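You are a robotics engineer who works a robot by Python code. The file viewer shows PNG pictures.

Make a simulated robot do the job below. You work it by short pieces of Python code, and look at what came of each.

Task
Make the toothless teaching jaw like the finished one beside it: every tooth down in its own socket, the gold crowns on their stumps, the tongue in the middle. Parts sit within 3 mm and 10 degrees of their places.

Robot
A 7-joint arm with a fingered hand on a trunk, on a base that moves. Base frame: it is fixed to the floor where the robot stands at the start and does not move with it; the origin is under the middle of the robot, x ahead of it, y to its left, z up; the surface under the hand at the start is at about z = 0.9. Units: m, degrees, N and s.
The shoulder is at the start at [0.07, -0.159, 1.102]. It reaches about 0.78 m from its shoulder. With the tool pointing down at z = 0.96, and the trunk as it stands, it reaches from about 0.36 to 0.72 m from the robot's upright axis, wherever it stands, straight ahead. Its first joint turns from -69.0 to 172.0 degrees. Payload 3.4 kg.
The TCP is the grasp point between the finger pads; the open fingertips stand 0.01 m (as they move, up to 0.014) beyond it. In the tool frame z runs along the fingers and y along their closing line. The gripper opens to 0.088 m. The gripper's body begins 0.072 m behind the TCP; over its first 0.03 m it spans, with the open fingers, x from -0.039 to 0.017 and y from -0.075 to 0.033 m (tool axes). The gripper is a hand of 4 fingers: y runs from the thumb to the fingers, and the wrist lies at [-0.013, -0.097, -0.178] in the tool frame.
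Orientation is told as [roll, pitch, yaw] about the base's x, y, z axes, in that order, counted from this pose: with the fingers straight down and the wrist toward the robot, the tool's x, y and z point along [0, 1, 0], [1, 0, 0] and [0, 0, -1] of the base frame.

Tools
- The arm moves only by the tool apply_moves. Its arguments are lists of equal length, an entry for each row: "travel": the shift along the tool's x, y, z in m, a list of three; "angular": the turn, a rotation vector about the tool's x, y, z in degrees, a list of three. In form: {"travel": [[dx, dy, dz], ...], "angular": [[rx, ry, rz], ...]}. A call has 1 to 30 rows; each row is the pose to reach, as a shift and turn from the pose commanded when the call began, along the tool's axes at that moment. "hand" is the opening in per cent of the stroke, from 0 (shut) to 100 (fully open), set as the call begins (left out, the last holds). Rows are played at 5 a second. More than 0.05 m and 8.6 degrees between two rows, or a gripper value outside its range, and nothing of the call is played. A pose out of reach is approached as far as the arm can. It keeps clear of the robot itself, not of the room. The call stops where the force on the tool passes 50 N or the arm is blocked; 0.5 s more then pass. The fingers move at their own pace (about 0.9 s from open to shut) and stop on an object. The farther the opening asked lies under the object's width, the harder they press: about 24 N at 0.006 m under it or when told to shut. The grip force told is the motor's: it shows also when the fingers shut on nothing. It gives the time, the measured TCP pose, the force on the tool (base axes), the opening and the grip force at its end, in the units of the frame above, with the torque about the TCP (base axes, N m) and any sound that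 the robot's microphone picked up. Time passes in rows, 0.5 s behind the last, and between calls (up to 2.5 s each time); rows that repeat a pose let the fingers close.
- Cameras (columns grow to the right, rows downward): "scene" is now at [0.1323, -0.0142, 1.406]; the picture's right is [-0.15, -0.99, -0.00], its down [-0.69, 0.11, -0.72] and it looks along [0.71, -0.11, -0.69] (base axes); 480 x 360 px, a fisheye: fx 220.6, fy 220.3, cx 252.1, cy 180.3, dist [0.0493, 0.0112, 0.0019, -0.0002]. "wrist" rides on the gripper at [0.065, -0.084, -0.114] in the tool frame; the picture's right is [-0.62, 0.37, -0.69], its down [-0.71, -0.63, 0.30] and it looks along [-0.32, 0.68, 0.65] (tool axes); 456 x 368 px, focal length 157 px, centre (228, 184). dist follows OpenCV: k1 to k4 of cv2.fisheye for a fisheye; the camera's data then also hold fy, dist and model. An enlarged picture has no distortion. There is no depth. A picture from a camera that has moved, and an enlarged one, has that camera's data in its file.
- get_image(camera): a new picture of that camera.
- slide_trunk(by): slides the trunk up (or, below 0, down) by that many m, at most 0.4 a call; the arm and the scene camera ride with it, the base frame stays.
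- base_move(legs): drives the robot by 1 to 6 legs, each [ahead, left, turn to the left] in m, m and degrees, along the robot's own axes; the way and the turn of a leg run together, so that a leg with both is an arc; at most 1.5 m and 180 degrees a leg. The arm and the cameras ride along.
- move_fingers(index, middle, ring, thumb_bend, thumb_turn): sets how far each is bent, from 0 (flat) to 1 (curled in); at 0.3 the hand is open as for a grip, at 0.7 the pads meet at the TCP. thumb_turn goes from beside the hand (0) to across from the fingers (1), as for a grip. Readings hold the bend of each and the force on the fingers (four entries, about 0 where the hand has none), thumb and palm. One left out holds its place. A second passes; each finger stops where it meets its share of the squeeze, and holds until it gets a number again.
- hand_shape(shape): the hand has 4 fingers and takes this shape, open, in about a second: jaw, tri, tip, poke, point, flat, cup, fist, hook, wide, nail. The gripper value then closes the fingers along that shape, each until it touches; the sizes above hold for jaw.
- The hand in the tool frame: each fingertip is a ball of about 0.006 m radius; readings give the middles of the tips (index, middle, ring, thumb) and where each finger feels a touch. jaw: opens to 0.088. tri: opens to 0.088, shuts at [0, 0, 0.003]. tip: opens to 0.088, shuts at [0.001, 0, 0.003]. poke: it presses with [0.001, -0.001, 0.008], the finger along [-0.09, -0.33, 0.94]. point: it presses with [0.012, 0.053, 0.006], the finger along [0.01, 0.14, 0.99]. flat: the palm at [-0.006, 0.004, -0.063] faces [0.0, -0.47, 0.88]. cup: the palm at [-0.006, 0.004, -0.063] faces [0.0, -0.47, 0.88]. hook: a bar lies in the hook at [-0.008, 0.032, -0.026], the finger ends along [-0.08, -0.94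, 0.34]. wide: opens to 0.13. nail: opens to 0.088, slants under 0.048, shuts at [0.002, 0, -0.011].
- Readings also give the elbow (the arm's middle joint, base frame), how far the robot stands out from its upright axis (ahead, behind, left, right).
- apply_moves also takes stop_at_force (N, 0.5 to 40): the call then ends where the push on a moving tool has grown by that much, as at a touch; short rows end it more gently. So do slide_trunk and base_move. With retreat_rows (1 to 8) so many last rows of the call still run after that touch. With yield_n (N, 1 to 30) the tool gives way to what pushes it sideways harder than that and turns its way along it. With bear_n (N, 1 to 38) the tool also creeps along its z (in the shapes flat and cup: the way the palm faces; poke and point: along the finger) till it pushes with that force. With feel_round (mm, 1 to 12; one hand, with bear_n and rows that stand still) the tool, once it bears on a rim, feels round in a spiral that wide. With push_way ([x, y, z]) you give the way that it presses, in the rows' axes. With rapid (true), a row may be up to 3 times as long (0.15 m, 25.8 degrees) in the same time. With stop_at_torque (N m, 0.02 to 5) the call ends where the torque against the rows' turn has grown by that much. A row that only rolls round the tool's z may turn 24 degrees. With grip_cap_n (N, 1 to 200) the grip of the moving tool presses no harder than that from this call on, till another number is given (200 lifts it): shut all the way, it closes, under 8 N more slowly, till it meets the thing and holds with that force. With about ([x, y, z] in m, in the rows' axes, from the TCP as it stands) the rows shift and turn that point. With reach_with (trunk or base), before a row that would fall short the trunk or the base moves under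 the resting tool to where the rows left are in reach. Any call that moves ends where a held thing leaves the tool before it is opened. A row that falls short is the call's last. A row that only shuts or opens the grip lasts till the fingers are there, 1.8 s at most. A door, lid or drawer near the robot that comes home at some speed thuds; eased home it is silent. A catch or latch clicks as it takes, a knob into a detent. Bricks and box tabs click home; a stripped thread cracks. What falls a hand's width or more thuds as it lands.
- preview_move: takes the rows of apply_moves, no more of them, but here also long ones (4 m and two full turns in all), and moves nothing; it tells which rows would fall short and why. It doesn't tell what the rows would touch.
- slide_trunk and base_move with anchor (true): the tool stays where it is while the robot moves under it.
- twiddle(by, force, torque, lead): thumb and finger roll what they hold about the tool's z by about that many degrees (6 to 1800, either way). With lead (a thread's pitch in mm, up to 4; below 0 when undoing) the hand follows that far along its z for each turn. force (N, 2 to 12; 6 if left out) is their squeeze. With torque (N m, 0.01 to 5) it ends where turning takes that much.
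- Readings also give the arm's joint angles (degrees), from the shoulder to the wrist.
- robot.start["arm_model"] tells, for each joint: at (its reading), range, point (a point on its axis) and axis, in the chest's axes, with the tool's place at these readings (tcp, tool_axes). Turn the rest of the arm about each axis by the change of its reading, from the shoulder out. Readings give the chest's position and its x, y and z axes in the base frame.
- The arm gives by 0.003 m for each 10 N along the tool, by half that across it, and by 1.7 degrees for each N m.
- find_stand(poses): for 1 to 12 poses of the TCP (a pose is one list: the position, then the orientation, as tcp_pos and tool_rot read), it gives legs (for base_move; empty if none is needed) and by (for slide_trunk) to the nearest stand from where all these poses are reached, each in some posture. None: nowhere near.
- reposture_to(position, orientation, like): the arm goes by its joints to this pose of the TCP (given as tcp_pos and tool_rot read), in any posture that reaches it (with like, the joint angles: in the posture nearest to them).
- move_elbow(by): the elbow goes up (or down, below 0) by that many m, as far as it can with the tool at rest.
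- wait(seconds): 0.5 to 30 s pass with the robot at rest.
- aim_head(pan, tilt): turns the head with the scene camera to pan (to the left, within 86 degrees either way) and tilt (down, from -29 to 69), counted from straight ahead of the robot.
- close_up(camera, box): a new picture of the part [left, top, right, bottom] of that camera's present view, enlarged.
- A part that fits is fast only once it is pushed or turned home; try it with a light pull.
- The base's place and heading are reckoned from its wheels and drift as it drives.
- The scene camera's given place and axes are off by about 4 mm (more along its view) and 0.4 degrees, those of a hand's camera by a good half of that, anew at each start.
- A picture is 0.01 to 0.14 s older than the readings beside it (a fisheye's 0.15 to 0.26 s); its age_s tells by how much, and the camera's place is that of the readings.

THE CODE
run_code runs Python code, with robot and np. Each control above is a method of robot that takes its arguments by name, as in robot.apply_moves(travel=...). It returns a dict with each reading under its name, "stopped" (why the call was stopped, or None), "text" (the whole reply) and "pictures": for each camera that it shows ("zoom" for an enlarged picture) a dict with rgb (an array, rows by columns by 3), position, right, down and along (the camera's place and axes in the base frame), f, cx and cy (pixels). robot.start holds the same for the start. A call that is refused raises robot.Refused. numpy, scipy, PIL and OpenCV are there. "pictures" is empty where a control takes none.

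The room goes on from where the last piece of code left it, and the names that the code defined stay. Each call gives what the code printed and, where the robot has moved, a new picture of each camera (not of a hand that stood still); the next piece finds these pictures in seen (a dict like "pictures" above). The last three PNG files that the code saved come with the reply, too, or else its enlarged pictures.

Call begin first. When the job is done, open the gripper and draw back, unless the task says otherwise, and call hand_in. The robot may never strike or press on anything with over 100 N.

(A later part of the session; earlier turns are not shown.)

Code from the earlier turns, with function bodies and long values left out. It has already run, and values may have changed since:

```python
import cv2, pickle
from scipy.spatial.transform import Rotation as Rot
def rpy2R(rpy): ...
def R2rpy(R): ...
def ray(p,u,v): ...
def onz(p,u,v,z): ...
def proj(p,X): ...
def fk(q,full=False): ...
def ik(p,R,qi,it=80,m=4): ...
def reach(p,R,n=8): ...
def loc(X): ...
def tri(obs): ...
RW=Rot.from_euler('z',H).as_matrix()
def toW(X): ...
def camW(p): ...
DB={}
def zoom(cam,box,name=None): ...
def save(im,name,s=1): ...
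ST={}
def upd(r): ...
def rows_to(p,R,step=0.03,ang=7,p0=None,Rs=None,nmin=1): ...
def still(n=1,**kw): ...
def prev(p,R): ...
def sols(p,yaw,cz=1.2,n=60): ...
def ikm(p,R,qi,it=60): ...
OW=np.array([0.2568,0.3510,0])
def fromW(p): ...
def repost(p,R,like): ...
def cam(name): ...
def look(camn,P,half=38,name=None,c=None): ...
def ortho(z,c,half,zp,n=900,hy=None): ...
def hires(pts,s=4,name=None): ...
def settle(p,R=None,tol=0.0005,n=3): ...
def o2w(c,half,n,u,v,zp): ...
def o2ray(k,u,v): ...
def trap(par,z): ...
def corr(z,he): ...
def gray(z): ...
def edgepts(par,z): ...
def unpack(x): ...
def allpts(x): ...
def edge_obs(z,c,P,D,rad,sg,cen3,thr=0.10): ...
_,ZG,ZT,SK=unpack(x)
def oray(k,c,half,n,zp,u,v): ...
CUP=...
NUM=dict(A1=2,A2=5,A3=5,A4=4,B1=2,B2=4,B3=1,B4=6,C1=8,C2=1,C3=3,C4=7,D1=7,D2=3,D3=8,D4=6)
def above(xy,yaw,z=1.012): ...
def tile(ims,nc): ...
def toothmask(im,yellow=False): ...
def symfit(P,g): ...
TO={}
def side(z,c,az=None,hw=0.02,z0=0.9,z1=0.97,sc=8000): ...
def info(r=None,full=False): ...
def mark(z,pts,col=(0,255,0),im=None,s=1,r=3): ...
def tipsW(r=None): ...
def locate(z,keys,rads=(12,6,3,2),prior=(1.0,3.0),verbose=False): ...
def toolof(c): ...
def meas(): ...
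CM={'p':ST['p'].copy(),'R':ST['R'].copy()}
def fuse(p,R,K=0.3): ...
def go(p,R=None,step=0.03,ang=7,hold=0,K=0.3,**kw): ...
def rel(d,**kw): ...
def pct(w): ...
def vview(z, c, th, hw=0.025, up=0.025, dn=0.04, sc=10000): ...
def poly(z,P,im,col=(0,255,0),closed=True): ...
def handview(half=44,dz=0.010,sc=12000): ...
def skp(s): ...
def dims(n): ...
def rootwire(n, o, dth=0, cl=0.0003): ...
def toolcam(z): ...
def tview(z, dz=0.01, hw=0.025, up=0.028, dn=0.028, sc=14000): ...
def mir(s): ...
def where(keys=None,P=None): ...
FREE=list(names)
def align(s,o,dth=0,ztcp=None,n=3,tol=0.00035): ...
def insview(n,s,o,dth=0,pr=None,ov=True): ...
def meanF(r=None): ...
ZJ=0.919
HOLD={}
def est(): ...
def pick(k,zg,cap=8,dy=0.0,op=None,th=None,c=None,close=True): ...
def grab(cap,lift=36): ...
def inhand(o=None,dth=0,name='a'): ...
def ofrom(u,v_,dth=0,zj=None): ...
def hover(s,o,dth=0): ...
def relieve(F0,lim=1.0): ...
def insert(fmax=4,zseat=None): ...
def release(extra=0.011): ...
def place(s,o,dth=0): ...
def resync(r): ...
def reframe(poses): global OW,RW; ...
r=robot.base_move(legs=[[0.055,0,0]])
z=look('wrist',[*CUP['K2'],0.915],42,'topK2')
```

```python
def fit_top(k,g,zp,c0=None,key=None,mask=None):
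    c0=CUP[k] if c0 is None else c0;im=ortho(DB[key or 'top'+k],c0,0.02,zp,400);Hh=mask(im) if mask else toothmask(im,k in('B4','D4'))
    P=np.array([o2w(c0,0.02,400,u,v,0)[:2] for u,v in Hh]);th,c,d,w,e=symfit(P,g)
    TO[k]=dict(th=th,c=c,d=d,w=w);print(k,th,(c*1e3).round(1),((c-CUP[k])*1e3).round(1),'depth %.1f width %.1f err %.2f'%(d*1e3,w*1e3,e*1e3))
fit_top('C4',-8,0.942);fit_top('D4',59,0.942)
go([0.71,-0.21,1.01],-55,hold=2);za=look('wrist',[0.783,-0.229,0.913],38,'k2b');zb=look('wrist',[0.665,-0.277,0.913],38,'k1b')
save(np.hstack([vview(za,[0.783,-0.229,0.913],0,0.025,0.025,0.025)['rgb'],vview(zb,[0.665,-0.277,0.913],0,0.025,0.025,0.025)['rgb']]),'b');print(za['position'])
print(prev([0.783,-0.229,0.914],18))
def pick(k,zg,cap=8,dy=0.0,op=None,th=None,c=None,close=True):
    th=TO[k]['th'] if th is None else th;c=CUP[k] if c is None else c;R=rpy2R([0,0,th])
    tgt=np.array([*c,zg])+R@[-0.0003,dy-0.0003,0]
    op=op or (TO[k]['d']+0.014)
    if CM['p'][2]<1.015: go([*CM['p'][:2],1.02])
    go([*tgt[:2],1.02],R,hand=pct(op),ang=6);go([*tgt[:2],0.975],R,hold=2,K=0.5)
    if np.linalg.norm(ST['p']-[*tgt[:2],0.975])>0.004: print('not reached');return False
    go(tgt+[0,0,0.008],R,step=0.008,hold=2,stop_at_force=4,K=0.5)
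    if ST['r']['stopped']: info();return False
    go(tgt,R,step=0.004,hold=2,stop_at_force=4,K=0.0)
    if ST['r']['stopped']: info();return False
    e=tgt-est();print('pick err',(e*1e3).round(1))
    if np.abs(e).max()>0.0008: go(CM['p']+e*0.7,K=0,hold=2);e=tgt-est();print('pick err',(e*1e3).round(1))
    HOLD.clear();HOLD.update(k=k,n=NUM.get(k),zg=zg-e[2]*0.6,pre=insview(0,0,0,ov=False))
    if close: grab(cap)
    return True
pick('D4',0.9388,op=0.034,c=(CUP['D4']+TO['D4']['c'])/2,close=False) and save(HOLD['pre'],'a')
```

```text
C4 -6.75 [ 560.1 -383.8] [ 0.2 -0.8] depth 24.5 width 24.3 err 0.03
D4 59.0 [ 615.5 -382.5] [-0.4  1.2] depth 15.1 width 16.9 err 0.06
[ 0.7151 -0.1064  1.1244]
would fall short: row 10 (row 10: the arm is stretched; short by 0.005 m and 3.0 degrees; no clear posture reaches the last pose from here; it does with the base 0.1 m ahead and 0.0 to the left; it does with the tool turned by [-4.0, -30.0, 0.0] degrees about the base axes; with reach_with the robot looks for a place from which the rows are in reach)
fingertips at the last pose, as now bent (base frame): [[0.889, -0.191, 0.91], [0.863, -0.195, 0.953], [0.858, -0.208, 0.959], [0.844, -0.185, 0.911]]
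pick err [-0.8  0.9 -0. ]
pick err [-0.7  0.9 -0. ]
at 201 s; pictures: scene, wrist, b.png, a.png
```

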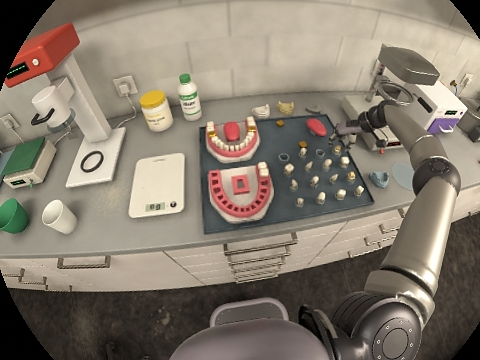

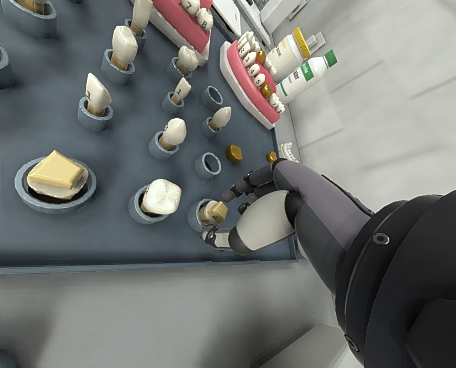

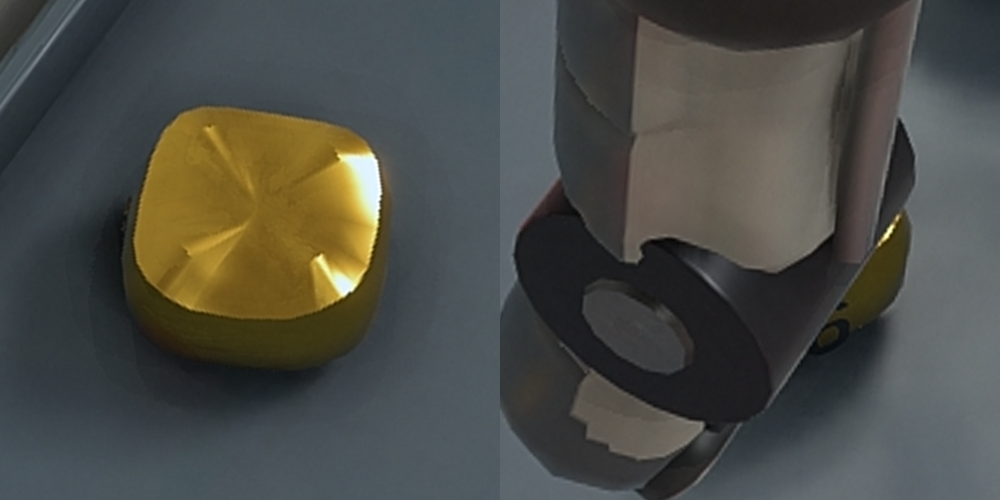

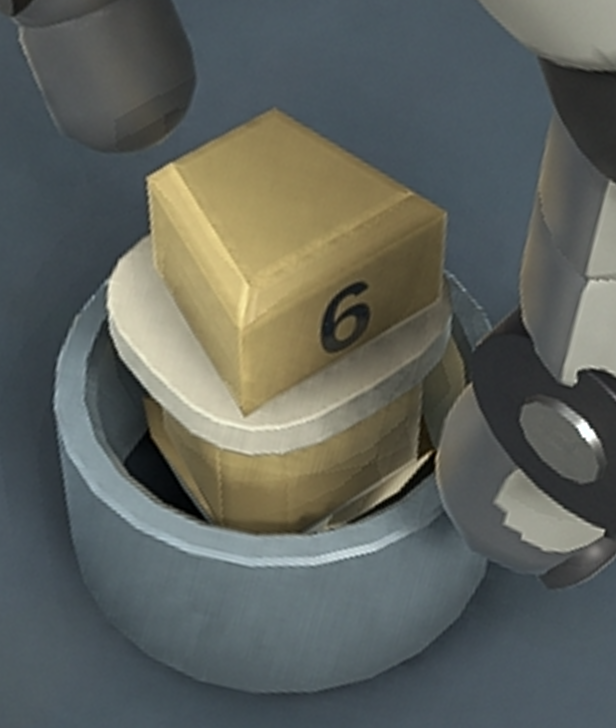

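```python
grab(8);inhand()
```

```text
p [ 614.6 -382.8  939.2] rpy [ 0.  0. 59.] F [ 0.2 -0.2  2.8] w 0.0137 gf 8.0 stop None
    ['mean force: [0.32, -0.19, 1.55]', 'touch: [[-0.0008, 0.0094, 0.0041], -, -, [0.001, -0.008, 0.0033]]']
   q [104.3, 55.0, 49.6, 47.0, -25.6, -68.2, -85.7] tips [0.0008, 0.0098, 0.003] [0.0004, -0.0115, 0.0017] ff [7.4, 0.1, 0.1, 0.0, 6.8, 0.0] trunk 0.063
p [ 615.4 -381.8  975.4] rpy [ 0.  0. 59.] F [ 0.3  0.1 -0.1] w 0.0135 gf 7.9 stop None
    ['mean force: [0.27, 0.2, -0.16]', 'touch: [[-0.0002, 0.0083, 0.0042], -, -, [-0.0001, -0.0069, 0.0029]]']
o [ 0.     0.    19.814] corners [[272.0, 597.0], [480.0, 465.0], [305.0, 352.0], [175.0, 427.0]]
at 205 s; pictures: scene, wrist, a.png
```

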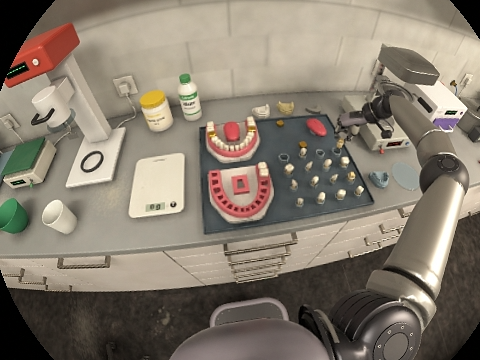

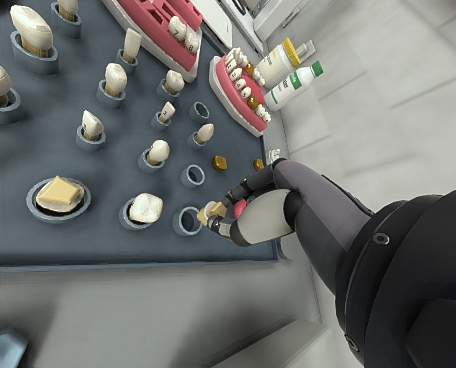

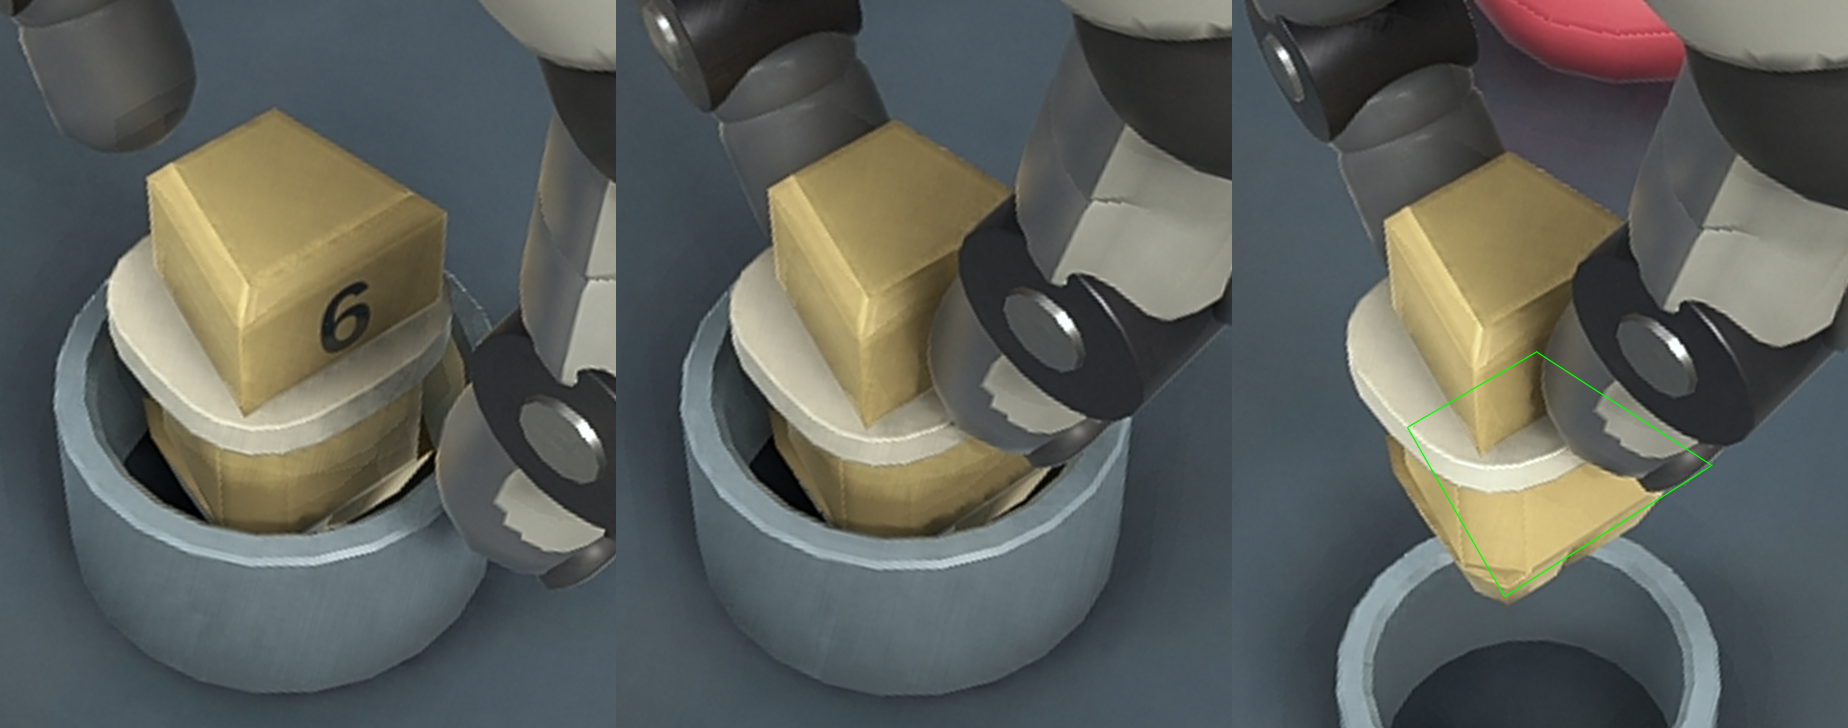

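```python
place('R6',ofrom(155,435))
```

```text
o [ 1.3  0.7 19.8]
  align (363, 0.24) err [ 0.31 -0.75 -0.4 ] yaw -0.1 z 983.1 rp [-0.1  0.1]
  align (365, 0.24) err [-0.08  0.14 -0.49] yaw -0.1 z 983.2 rp [-0.2  0.1]
  ins z-seat 12.7 F [ 0.   0.2 -0.3] w 0.0138 (361, 0.24) None
  ins z-seat 6.6 F [ 0.3 -0.5 -0.1] w 0.0138 (356, 0.24) None
  ins z-seat 0.9 F [-0.   0.2 -0.2] w 0.0138 (354, 0.24) None
  ins z-seat -1.3 F [ 0.4 -0.1  2. ] w 0.0138 (345, 0.23) None
p [ 514.6 -110.9  956.8] rpy [-0.2  0.  77.1] F [ 0.7 -0.  -0.1] w 0.0252 gf 0.1 stop None
    ['mean force: [-0.03, -0.23, -0.1]']
at 224 s; pictures: scene, wrist, a.png
```

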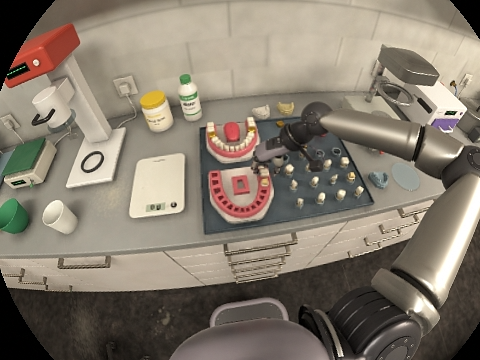

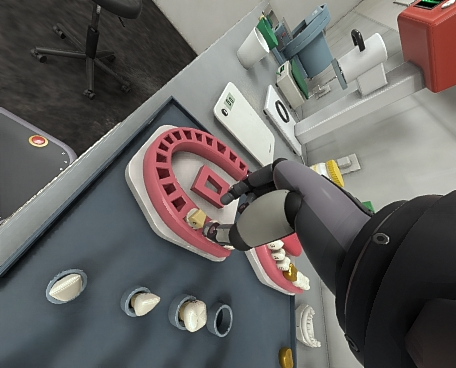

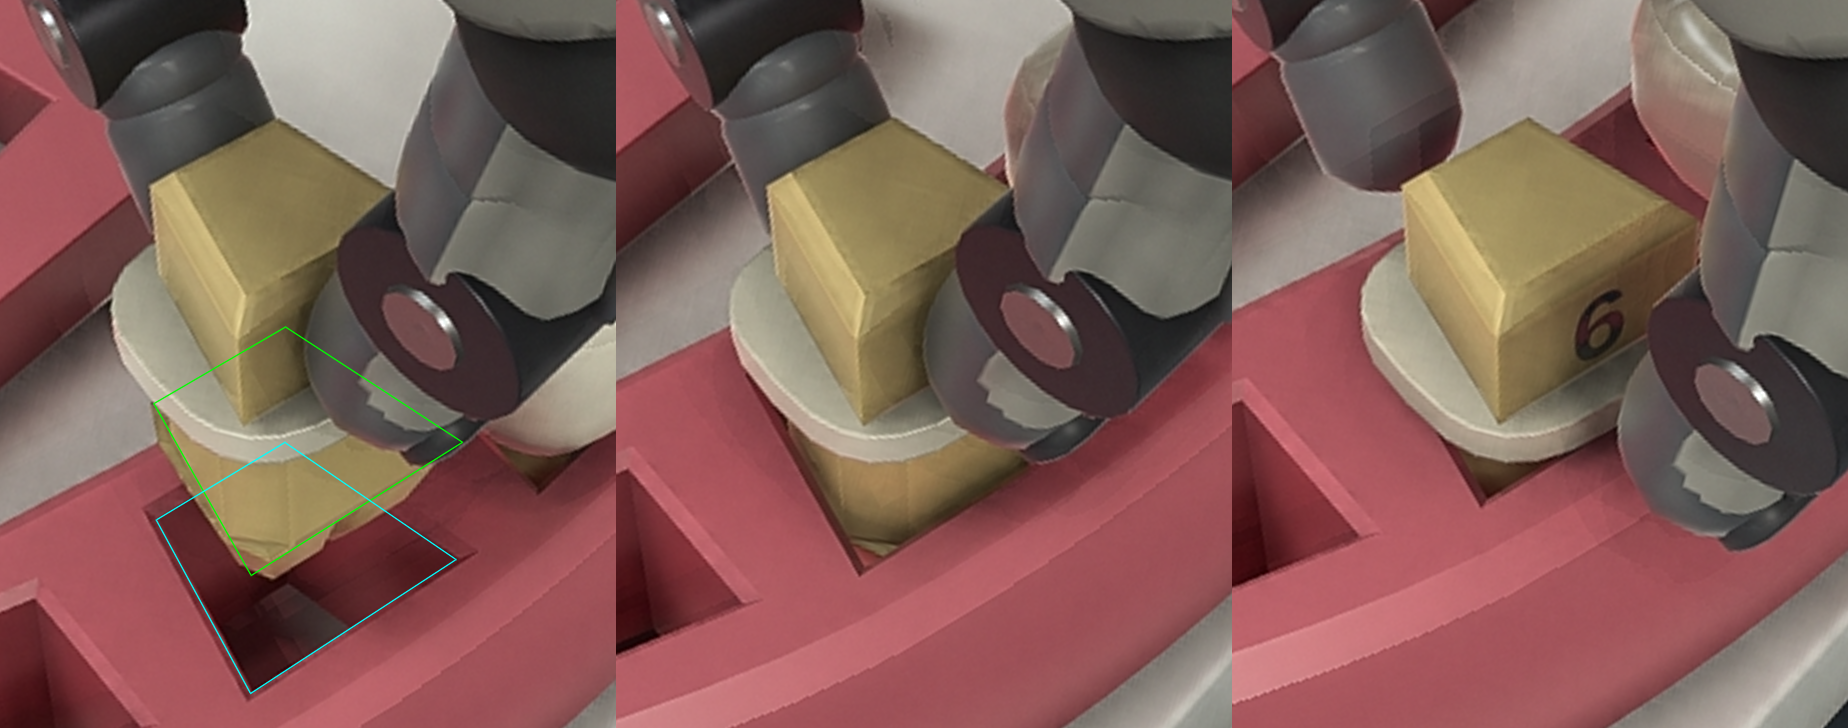

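```python
def goldmask(im):
    f=im.astype(float);m=((f[...,0]-f[...,2]>8)|(f.min(2)>200)).astype(np.uint8)
    m=cv2.morphologyEx(m,cv2.MORPH_OPEN,np.ones((5,5),np.uint8))
    n,l,s,c=cv2.connectedComponentsWithStats(m);j=1+s[1:,4].argmax();m=(l==j).astype(np.uint8)
    ct=max(cv2.findContours(m,cv2.RETR_EXTERNAL,cv2.CHAIN_APPROX_NONE)[0],key=len);return cv2.convexHull(ct)[:,0].astype(float)
CUP['K1']=np.array([0.6645,-0.2775])
go([0.6,-0.2,1.03],20);go(above(CUP['K1'],-60,0.99),-60,hold=2);info(full=True)
z=look('wrist',[*CUP['K1'],0.915],40,'topK1');print(z['position']);fit_top('K1',-78,0.915,mask=goldmask)
im1=ortho(z,CUP['K1'],0.02,0.915,600)
c=TO['K1']['c'];th=TO['K1']['th']
go([*c,0.96],th,hand=pct(0.042),hold=2);go([*c,0.925],th,step=0.008,hold=2,stop_at_force=3);info()
go([*c,0.906],th,step=0.001,stop_at_force=2);upd(robot.wait(seconds=1));info(full=True);print(est())
z=look('wrist',ST['p'],42,'preK1');v=tview(z,0.0,0.025,0.025,0.025,12000)
save(np.hstack([im1,v['rgb']]),'a')
```

```text
p [ 648.4 -382.6  989. ] rpy [  0.    0.1 -60. ] F [-0.1  0.4 -0.1] w 0.0257 gf 0.1 stop None
    ['mean force: [-0.17, -0.24, 0.03]']
   q [133.2, 19.2, -4.2, 77.0, -59.1, -38.9, 83.4] tips [0.0017, 0.0194, 0.0027] [0.0003, -0.019, 0.0031] ff [0.1, 0.0, 0.1, 0.0, 0.1, 0.0] trunk 0.063
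[ 0.6625 -0.2757  1.1028]
K1 -77.5 [ 663.4 -276.8] [-1.1  0.7] depth 26.5 width 26.0 err 0.09
p [ 662.4 -277.1  925.1] rpy [ -0.1   0.1 -77.4] F [ 0.4 -0.4  0.3] w 0.0379 gf 0.1 stop None
    ['mean force: [-0.13, -0.41, -0.32]']
p [ 665.1 -276.8  917. ] rpy [ -0.1   0.  -77.4] F [-0.1  0.5  0.8] w 0.0414 gf 0.2 stop None
    ['mean force: [0.15, -0.11, 0.47]', 'touch: [[0.0014, 0.0288, 0.0102], -, -, -]']
   q [117.7, 2.9, -1.0, 67.4, -49.1, -51.0, 106.7] tips [0.0, 0.0263, 0.0037] [0.0008, -0.0277, 0.0029] ff [0.9, 0.1, 0.0, 0.0, 0.1, 0.1] trunk 0.062
[ 0.6649 -0.2772  0.9164]
at 237 s; pictures: scene, wrist, a.png
```

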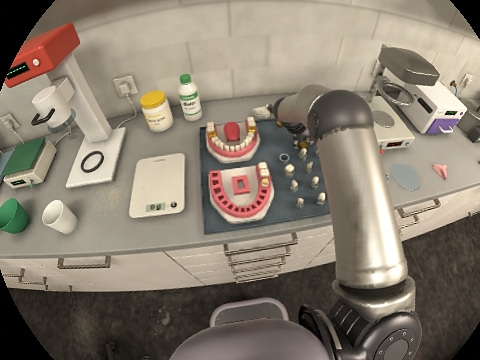

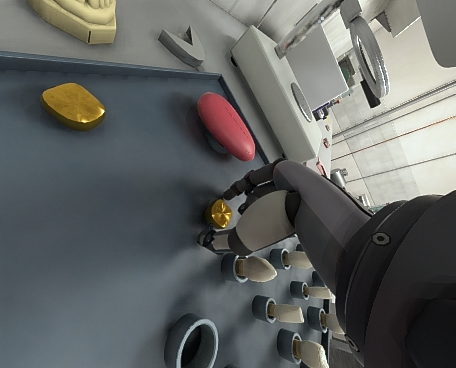

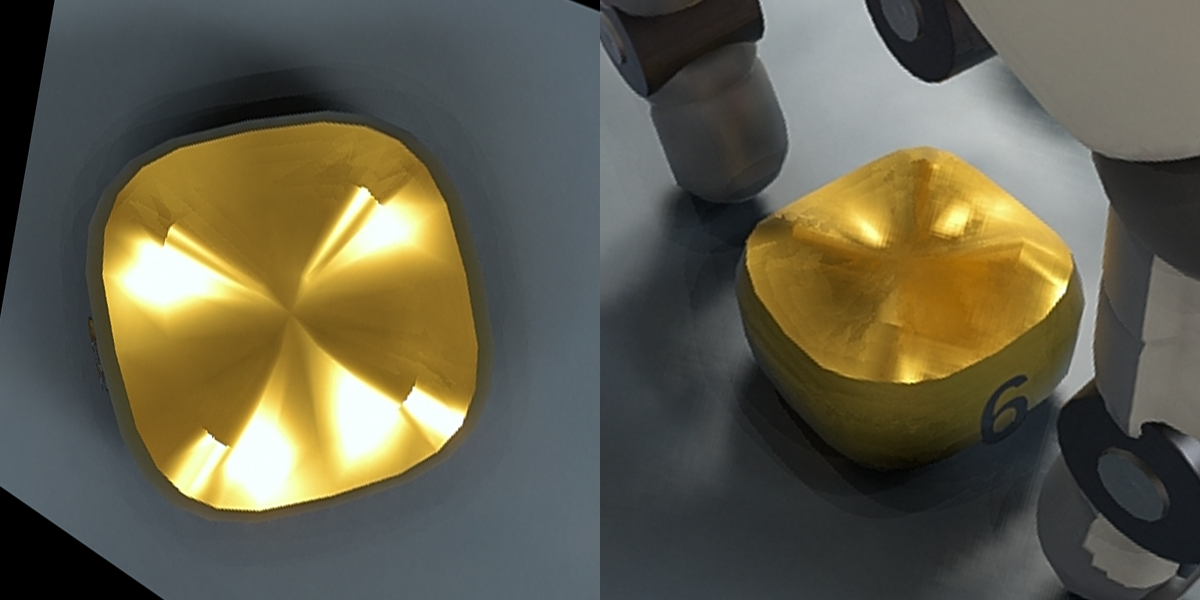

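```python
CM['p']=est();rel([-0.9,0.5,1.0],hold=2);e=est();print(e)
HOLD.clear();HOLD.update(k='K1',n=6,zg=e[2],pre=insview(0,0,0,ov=False))
grab(7,25)
def touchmid(n=4):
    T=[]
    for i in range(n):
        r=still(1);t=r.get('touch');T.append([t[0],t[3]])
    return np.mean(np.array(T,float),0)
print(touchmid(5))
z=look('wrist',ST['p'],40,'inK1');v=tview(z,0.0,0.022,0.026,0.026,14000);HOLD['v']=v
save(np.hstack([HOLD['pre'],HOLD['mid'],v['rgb']]),'a')
```

```text
[ 0.6631 -0.2767  0.9168]
p [ 662.7 -277.1  917. ] rpy [ -0.2   0.1 -77.4] F [-0.5 -0.2  0.2] w 0.0166 gf 6.8 stop None
    ['mean force: [-0.04, 0.11, -0.01]', 'touch: [[0.0, 0.0097, 0.0039], -, -, [-0.0005, -0.014, 0.0021]]']
   q [118.0, 2.8, -1.0, 67.7, -49.1, -51.0, 106.8] tips [-0.0011, 0.0131, 0.0036] [0.0002, -0.0182, 0.0031] ff [8.1, 0.0, 0.1, 0.0, 8.1, 0.0] trunk 0.062
p [ 662.7 -275.7  942.4] rpy [ -0.1   0.1 -77.4] F [0.4 0.1 0.2] w 0.0166 gf 7.6 stop None
    ['mean force: [0.24, 0.07, -0.1]', 'touch: [[0.0, 0.0102, 0.0045], -, -, [-0.0002, -0.0141, 0.0016]]']
[[-0.      0.01    0.0041]
 [ 0.0001 -0.0138  0.0018]]
at 243 s; pictures: scene, wrist, a.png
```

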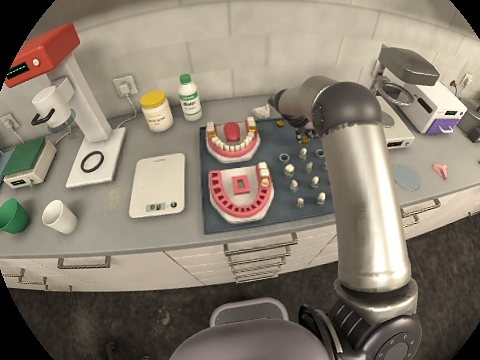

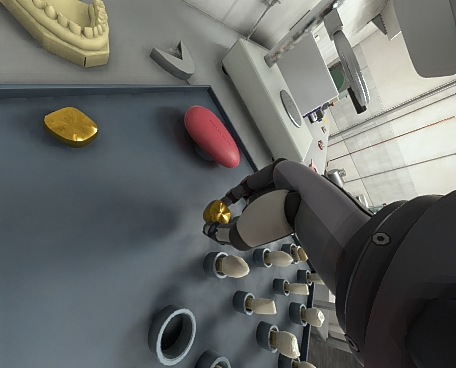

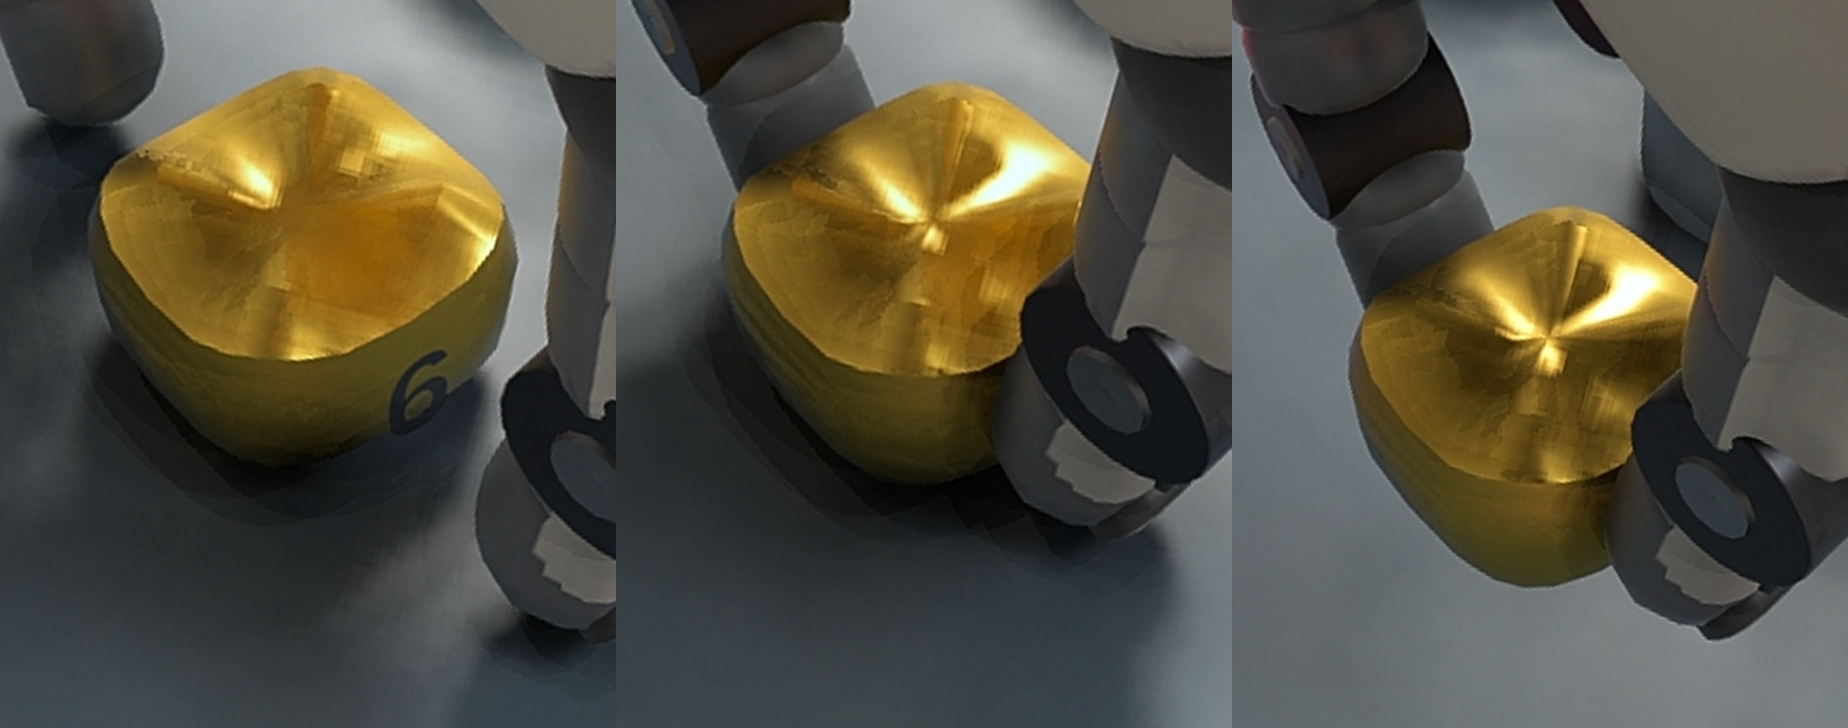

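```python
def crownhover(s,o,dth=0):
    ps,ths=skp(s);R=rpy2R([0,0,ths-dth]);o=np.array(o);zh=0.962+o[2]+0.004
    if CM['p'][2]<1.0: go([*CM['p'][:2],1.02])
    xy=(ps-R@o)[:2];go([*xy,1.03],R,ang=6);go([*xy,0.995],R,hold=2)
    pt,Rt,c=where();z=look('wrist',[*ps[:2],0.957],40);z=corr(z,c['x']*1e-3);z['position']=c['position'];v=vview(z,[*ps[:2],0.957],0,0.022,0.026,0.026,14000);im=v['rgb'].copy()
    st=[*SK[s][:3],0.0168,0.0105,0.0149];poly(v,trap(st,0.952),im);poly(v,trap(st,0.9605),im,(0,255,255))
    go([*xy,zh],R,step=0.005,hold=2,stop_at_force=2,K=0)
    if ST['r']['stopped']: info()
    pt,Rt=align(s,o,dth,zh,n=3,tol=0.0004);HOLD.update(s=s,o=o,dth=dth,z=pt[2],ims=[im,insview(0,0,0,ov=False)])
    z=look('scene',[*ps[:2],0.96],20);HOLD['ims'].append(vview(z,onz(z,240,240,0.96),0,0.022,0.026,0.026,14000)['rgb'])
    save(np.hstack(HOLD['ims']),'a')
crownhover('R6',[0.0005,-0.0018,0.0071]);info(full=True)
```

```text
align (344, 0.24) err [-0.2  -1.94 -0.31] yaw 0.2 z 973.4 rp [-0.3  0.1]
  align (344, 0.23) err [ 0.47 -0.15  0.19] yaw 0.2 z 972.9 rp [-0.3  0.1]
  align (346, 0.24) err [-0.19  0.94 -0.24] yaw -0.2 z 973.3 rp [-0.3  0.1]
  align (344, 0.24) err [-0.   -0.09  0.51] yaw 0.1 z 972.6 rp [-0.2  0. ]
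p [ 514.1 -108.2  970.7] rpy [-0.4  0.1 76.8] F [ 0.5  0.2 -0.3] w 0.0148 gf 6.6 stop None
    ['touch: [[0.0013, 0.0105, 0.004], -, -, [-0.0002, -0.0133, 0.0032]]']
   q [124.9, 55.2, 45.7, 109.0, -47.1, -42.2, -49.7] tips [0.0006, 0.0142, 0.0043] [0.0001, -0.0173, 0.0029] ff [7.3, 0.0, 0.0, 0.0, 7.2, 0.1] trunk 0.062
at 255 s; pictures: scene, wrist, a.png
```

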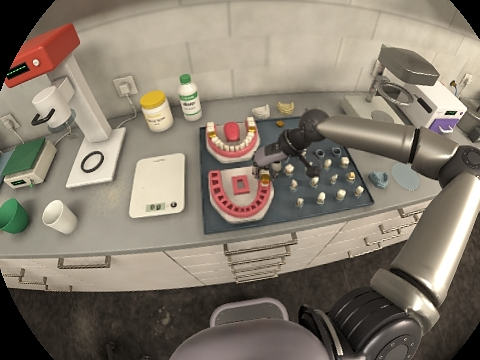

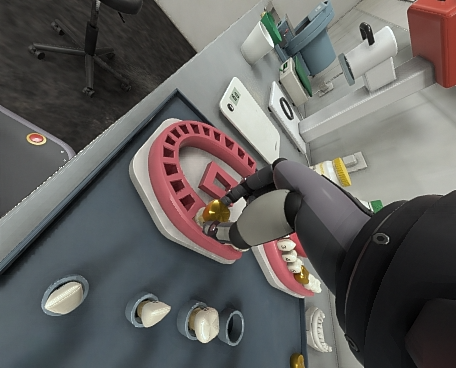

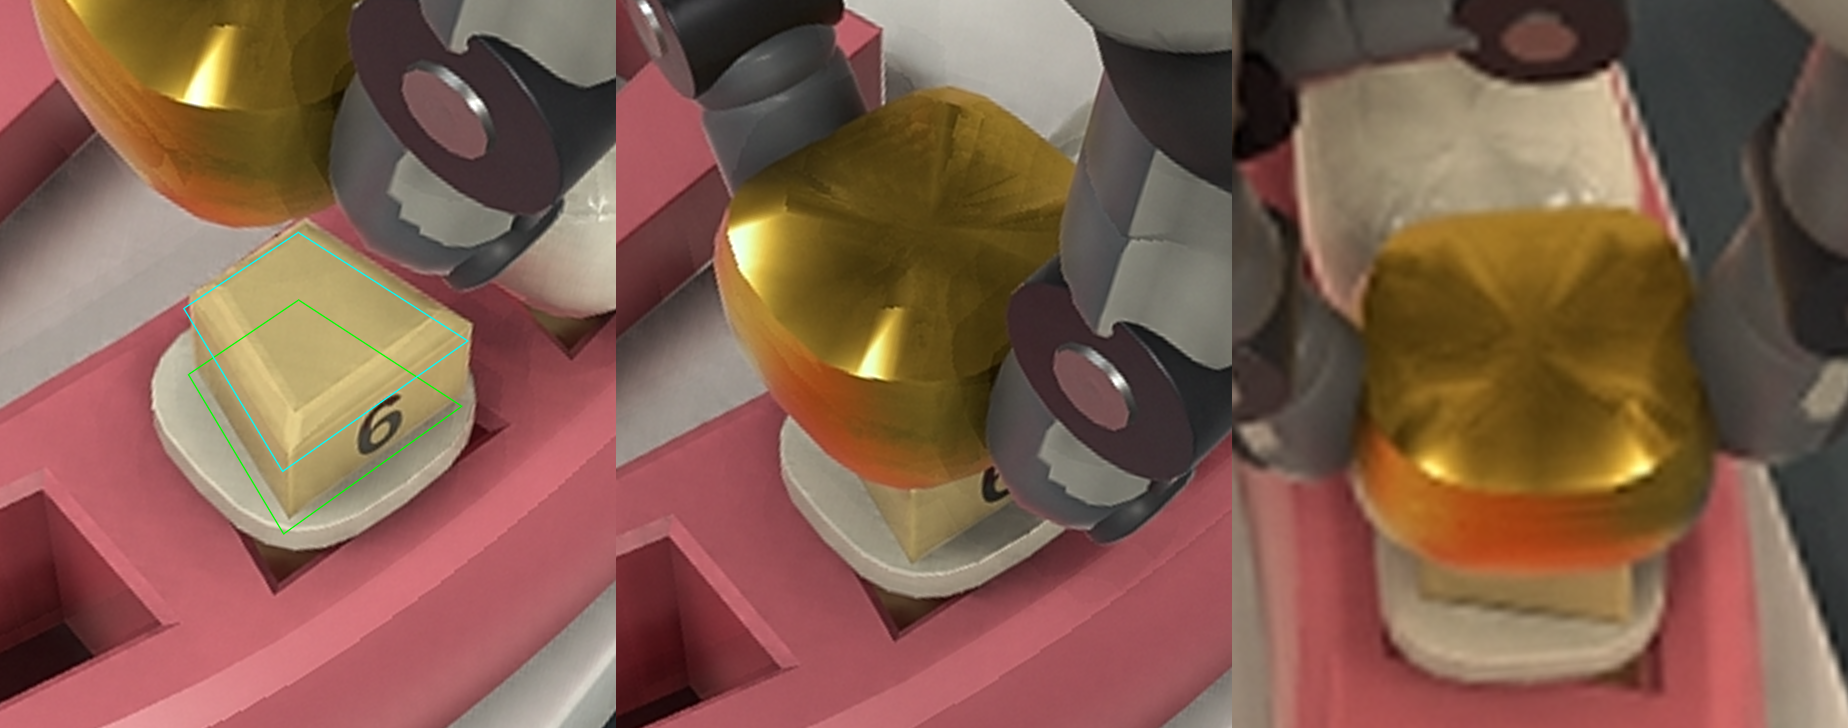

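```python
def crowndown(steps,fmax=3):
    ims=[]
    for dz in steps:
        rel([0,0,-dz],step=0.001,hold=4,stop_at_force=fmax);r=ST['r'];F=meanF();pt,Rt,c=where();ps,_=skp(HOLD['s'])
        print('  bottom z %.1f'%((pt[2]-HOLD['o'][2])*1e3),'xy',((pt+Rt@HOLD['o']-ps)[:2]*1e3).round(1),'F',F.round(1),'w',r['grip_width'],r['stopped'])
        ims.append(insview(0,0,0,ov=False))
        if r['stopped'] or F[2]>2.2: break
        relieve(np.zeros(3),0.6)
    save(np.hstack(ims[-3:]),'a')
rel([0.4,0.7,0],hold=1);crowndown([3,3,3,3,2])
```

```text
bottom z 962.5 xy [0.6 0.6] F [ 0.3 -0.5  0.7] w 0.0149 None
  bottom z 959.6 xy [0.2 0.9] F [ 0.2 -0.3  0.1] w 0.0149 None
  bottom z 957.0 xy [-0.  1.] F [-0.  -0.5  0.2] w 0.0148 None
  bottom z 954.2 xy [1.  0.7] F [ 0.  -0.8  0.2] w 0.0148 None
  bottom z 954.1 xy [1.2 0.5] F [ 0.4 -0.7  3.7] w 0.0147 stopped in row 5: the force on the tool changed by as much as was asked; the commanded pose now lies on the row's line, as far along as the tool got
at 264 s; pictures: scene, wrist, a.png
```

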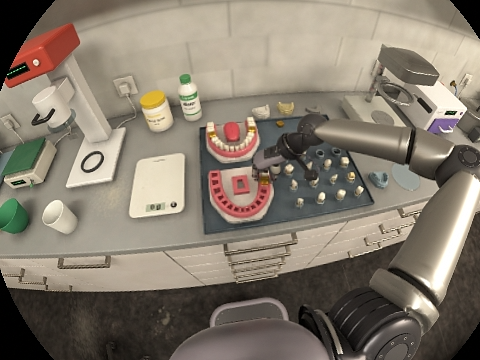

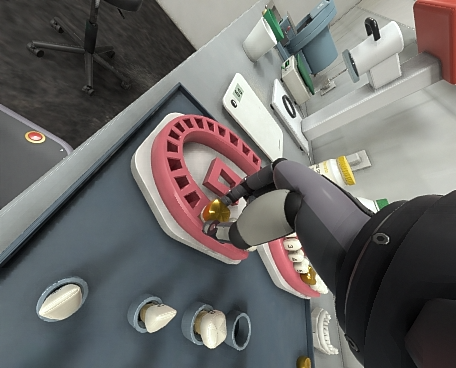

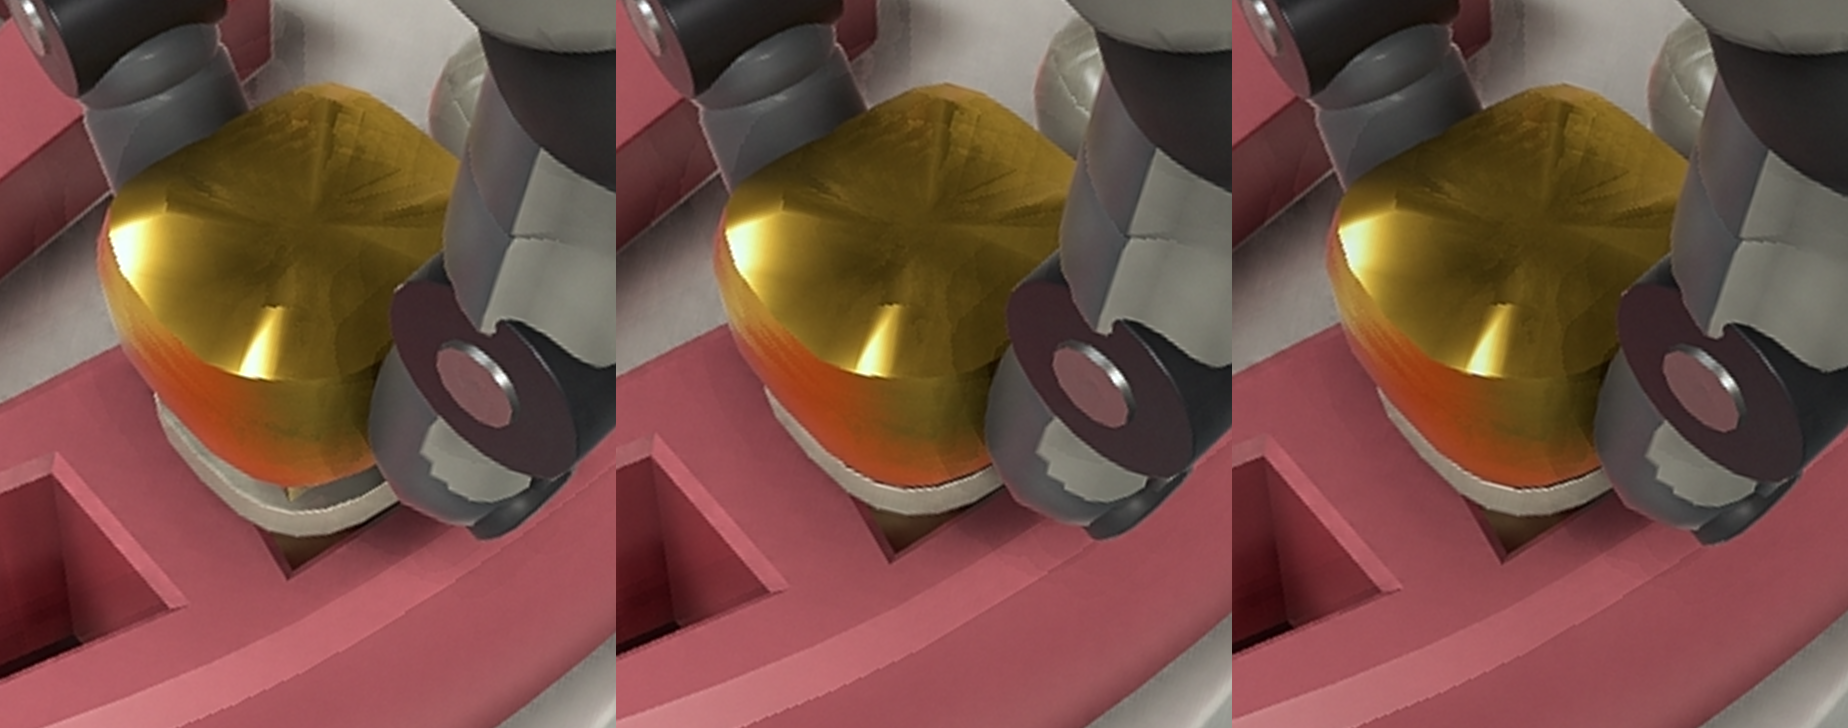

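```python
def release(op=None):
    r=ST['r'];w=r['fingertips'][0][1]-r['fingertips'][3][1]-0.0115;op=op or w+0.013
    rel([0,0,0.7]);still(4,hand=pct(op));info()
    HOLD['ims']=HOLD['ims'][:2]+[insview(0,0,0,ov=False)]
    rel([0,0,35],step=0.007,hold=1,stop_at_force=5)
    if ST['r']['stopped']: info()
    if HOLD['s'] in FREE: FREE.remove(HOLD['s'])
release(0.035)
go([0.5,-0.2,1.03],50);go([0.47,-0.29,1.01],30,hold=2);za=look('wrist',[0.54,-0.112,0.955],60)
va=vview(za,[0.54,-0.112,0.955],0,0.05,0.035,0.04,9000);vb=vview(DB['ref1'],[0.54+0.2,-0.115,0.955],0,0.05,0.035,0.04,9000)
save(np.hstack([va['rgb'],vb['rgb']]),'a')
```

```text
p [ 515.3 -107.3  960.1] rpy [-0.3  0.  76.7] F [ 0.4  0.1 -0.4] w 0.0368 gf 0.0 stop None
    ['mean force: [0.3, -0.2, 0.09]']
at 271 s; pictures: scene, wrist, a.png
```

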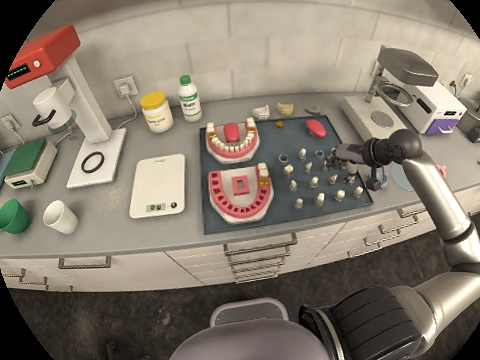

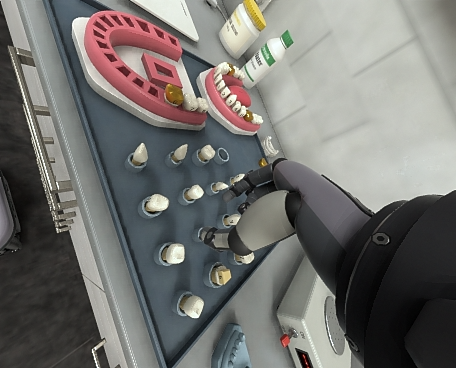

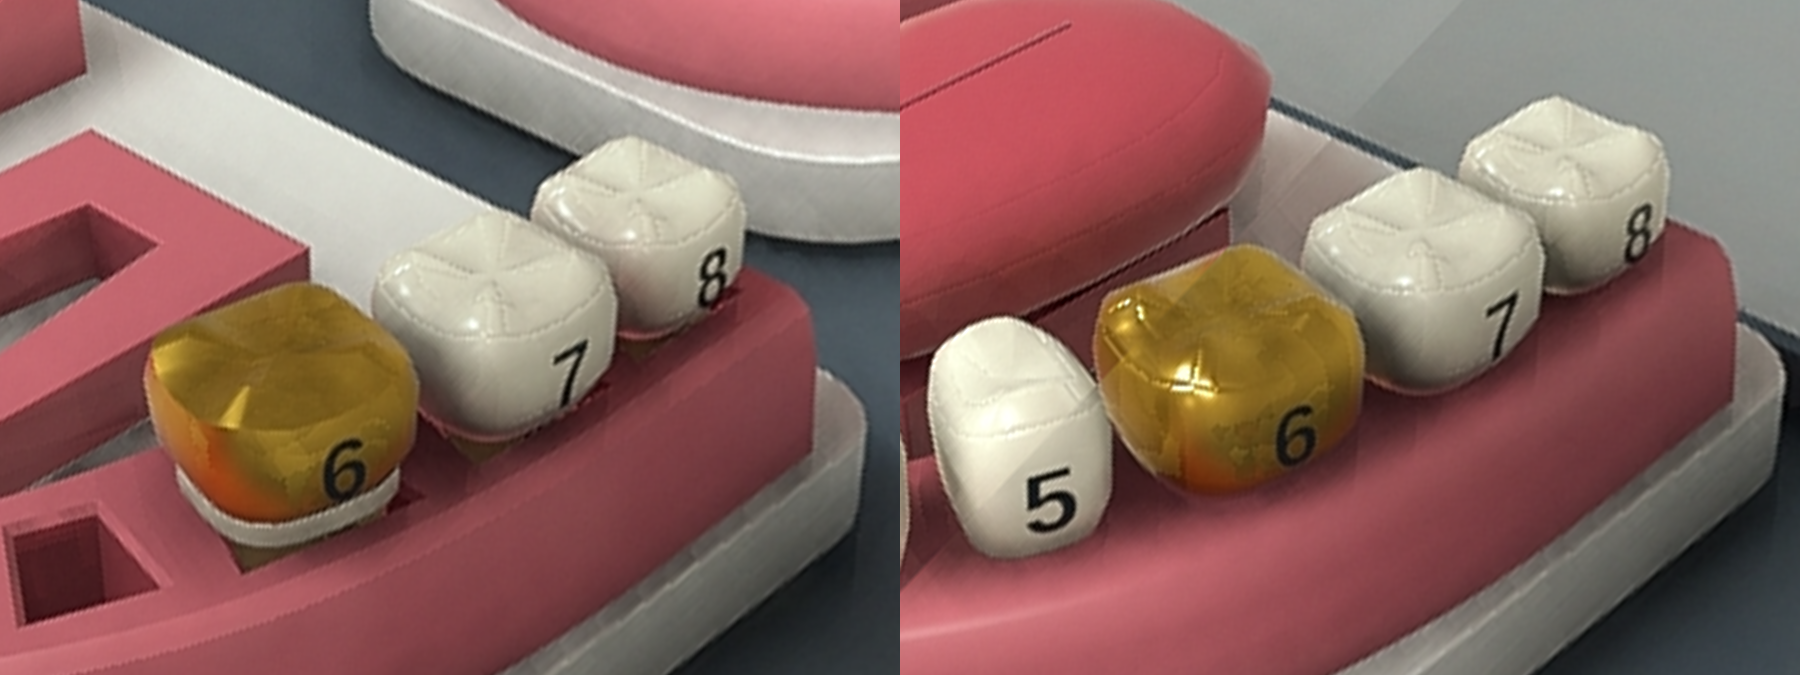

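```python
pick('B4',0.9392,op=0.034) and inhand()
print(prev([0.514,0.018,1.03],-78))
```

```text
pick err [ 0.4 -0.1  0.4]
p [ 503.  -382.5  939.6] rpy [  0.1  -0.1 -12.2] F [-0.3  0.7  1.9] w 0.0149 gf 8.3 stop None
    ['mean force: [0.1, -0.06, 0.76]', 'touch: [[0.0007, 0.0071, 0.003], -, -, [-0.0003, -0.0088, 0.0024]]']
   q [143.0, 102.3, 35.8, 115.4, -119.8, -60.9, 34.9] tips [0.0009, 0.009, 0.0024] [0.0003, -0.0128, 0.0017] ff [6.7, 0.1, 0.0, 0.0, 6.9, 0.0] trunk 0.062
p [ 503.1 -383.   975.5] rpy [  0.1   0.  -11.5] F [ 0.2 -0.1 -0.6] w 0.0149 gf 7.8 stop None
    ['mean force: [-0.04, 0.0, 0.06]', 'touch: [[0.0009, 0.0061, 0.0033], -, -, [0.0005, -0.0084, 0.0022]]']
o [ 0.      0.     19.9656] corners [[272.0, 598.0], [480.0, 467.0], [305.0, 353.0], [176.0, 429.0]]
every row is in reach
fingertips at the last pose, as now bent (base frame): [[0.73, 0.139, 1.026], [0.725, 0.152, 1.077], [0.712, 0.157, 1.083], [0.734, 0.161, 1.026]]
at 283 s; pictures: scene, wrist, a.png
```

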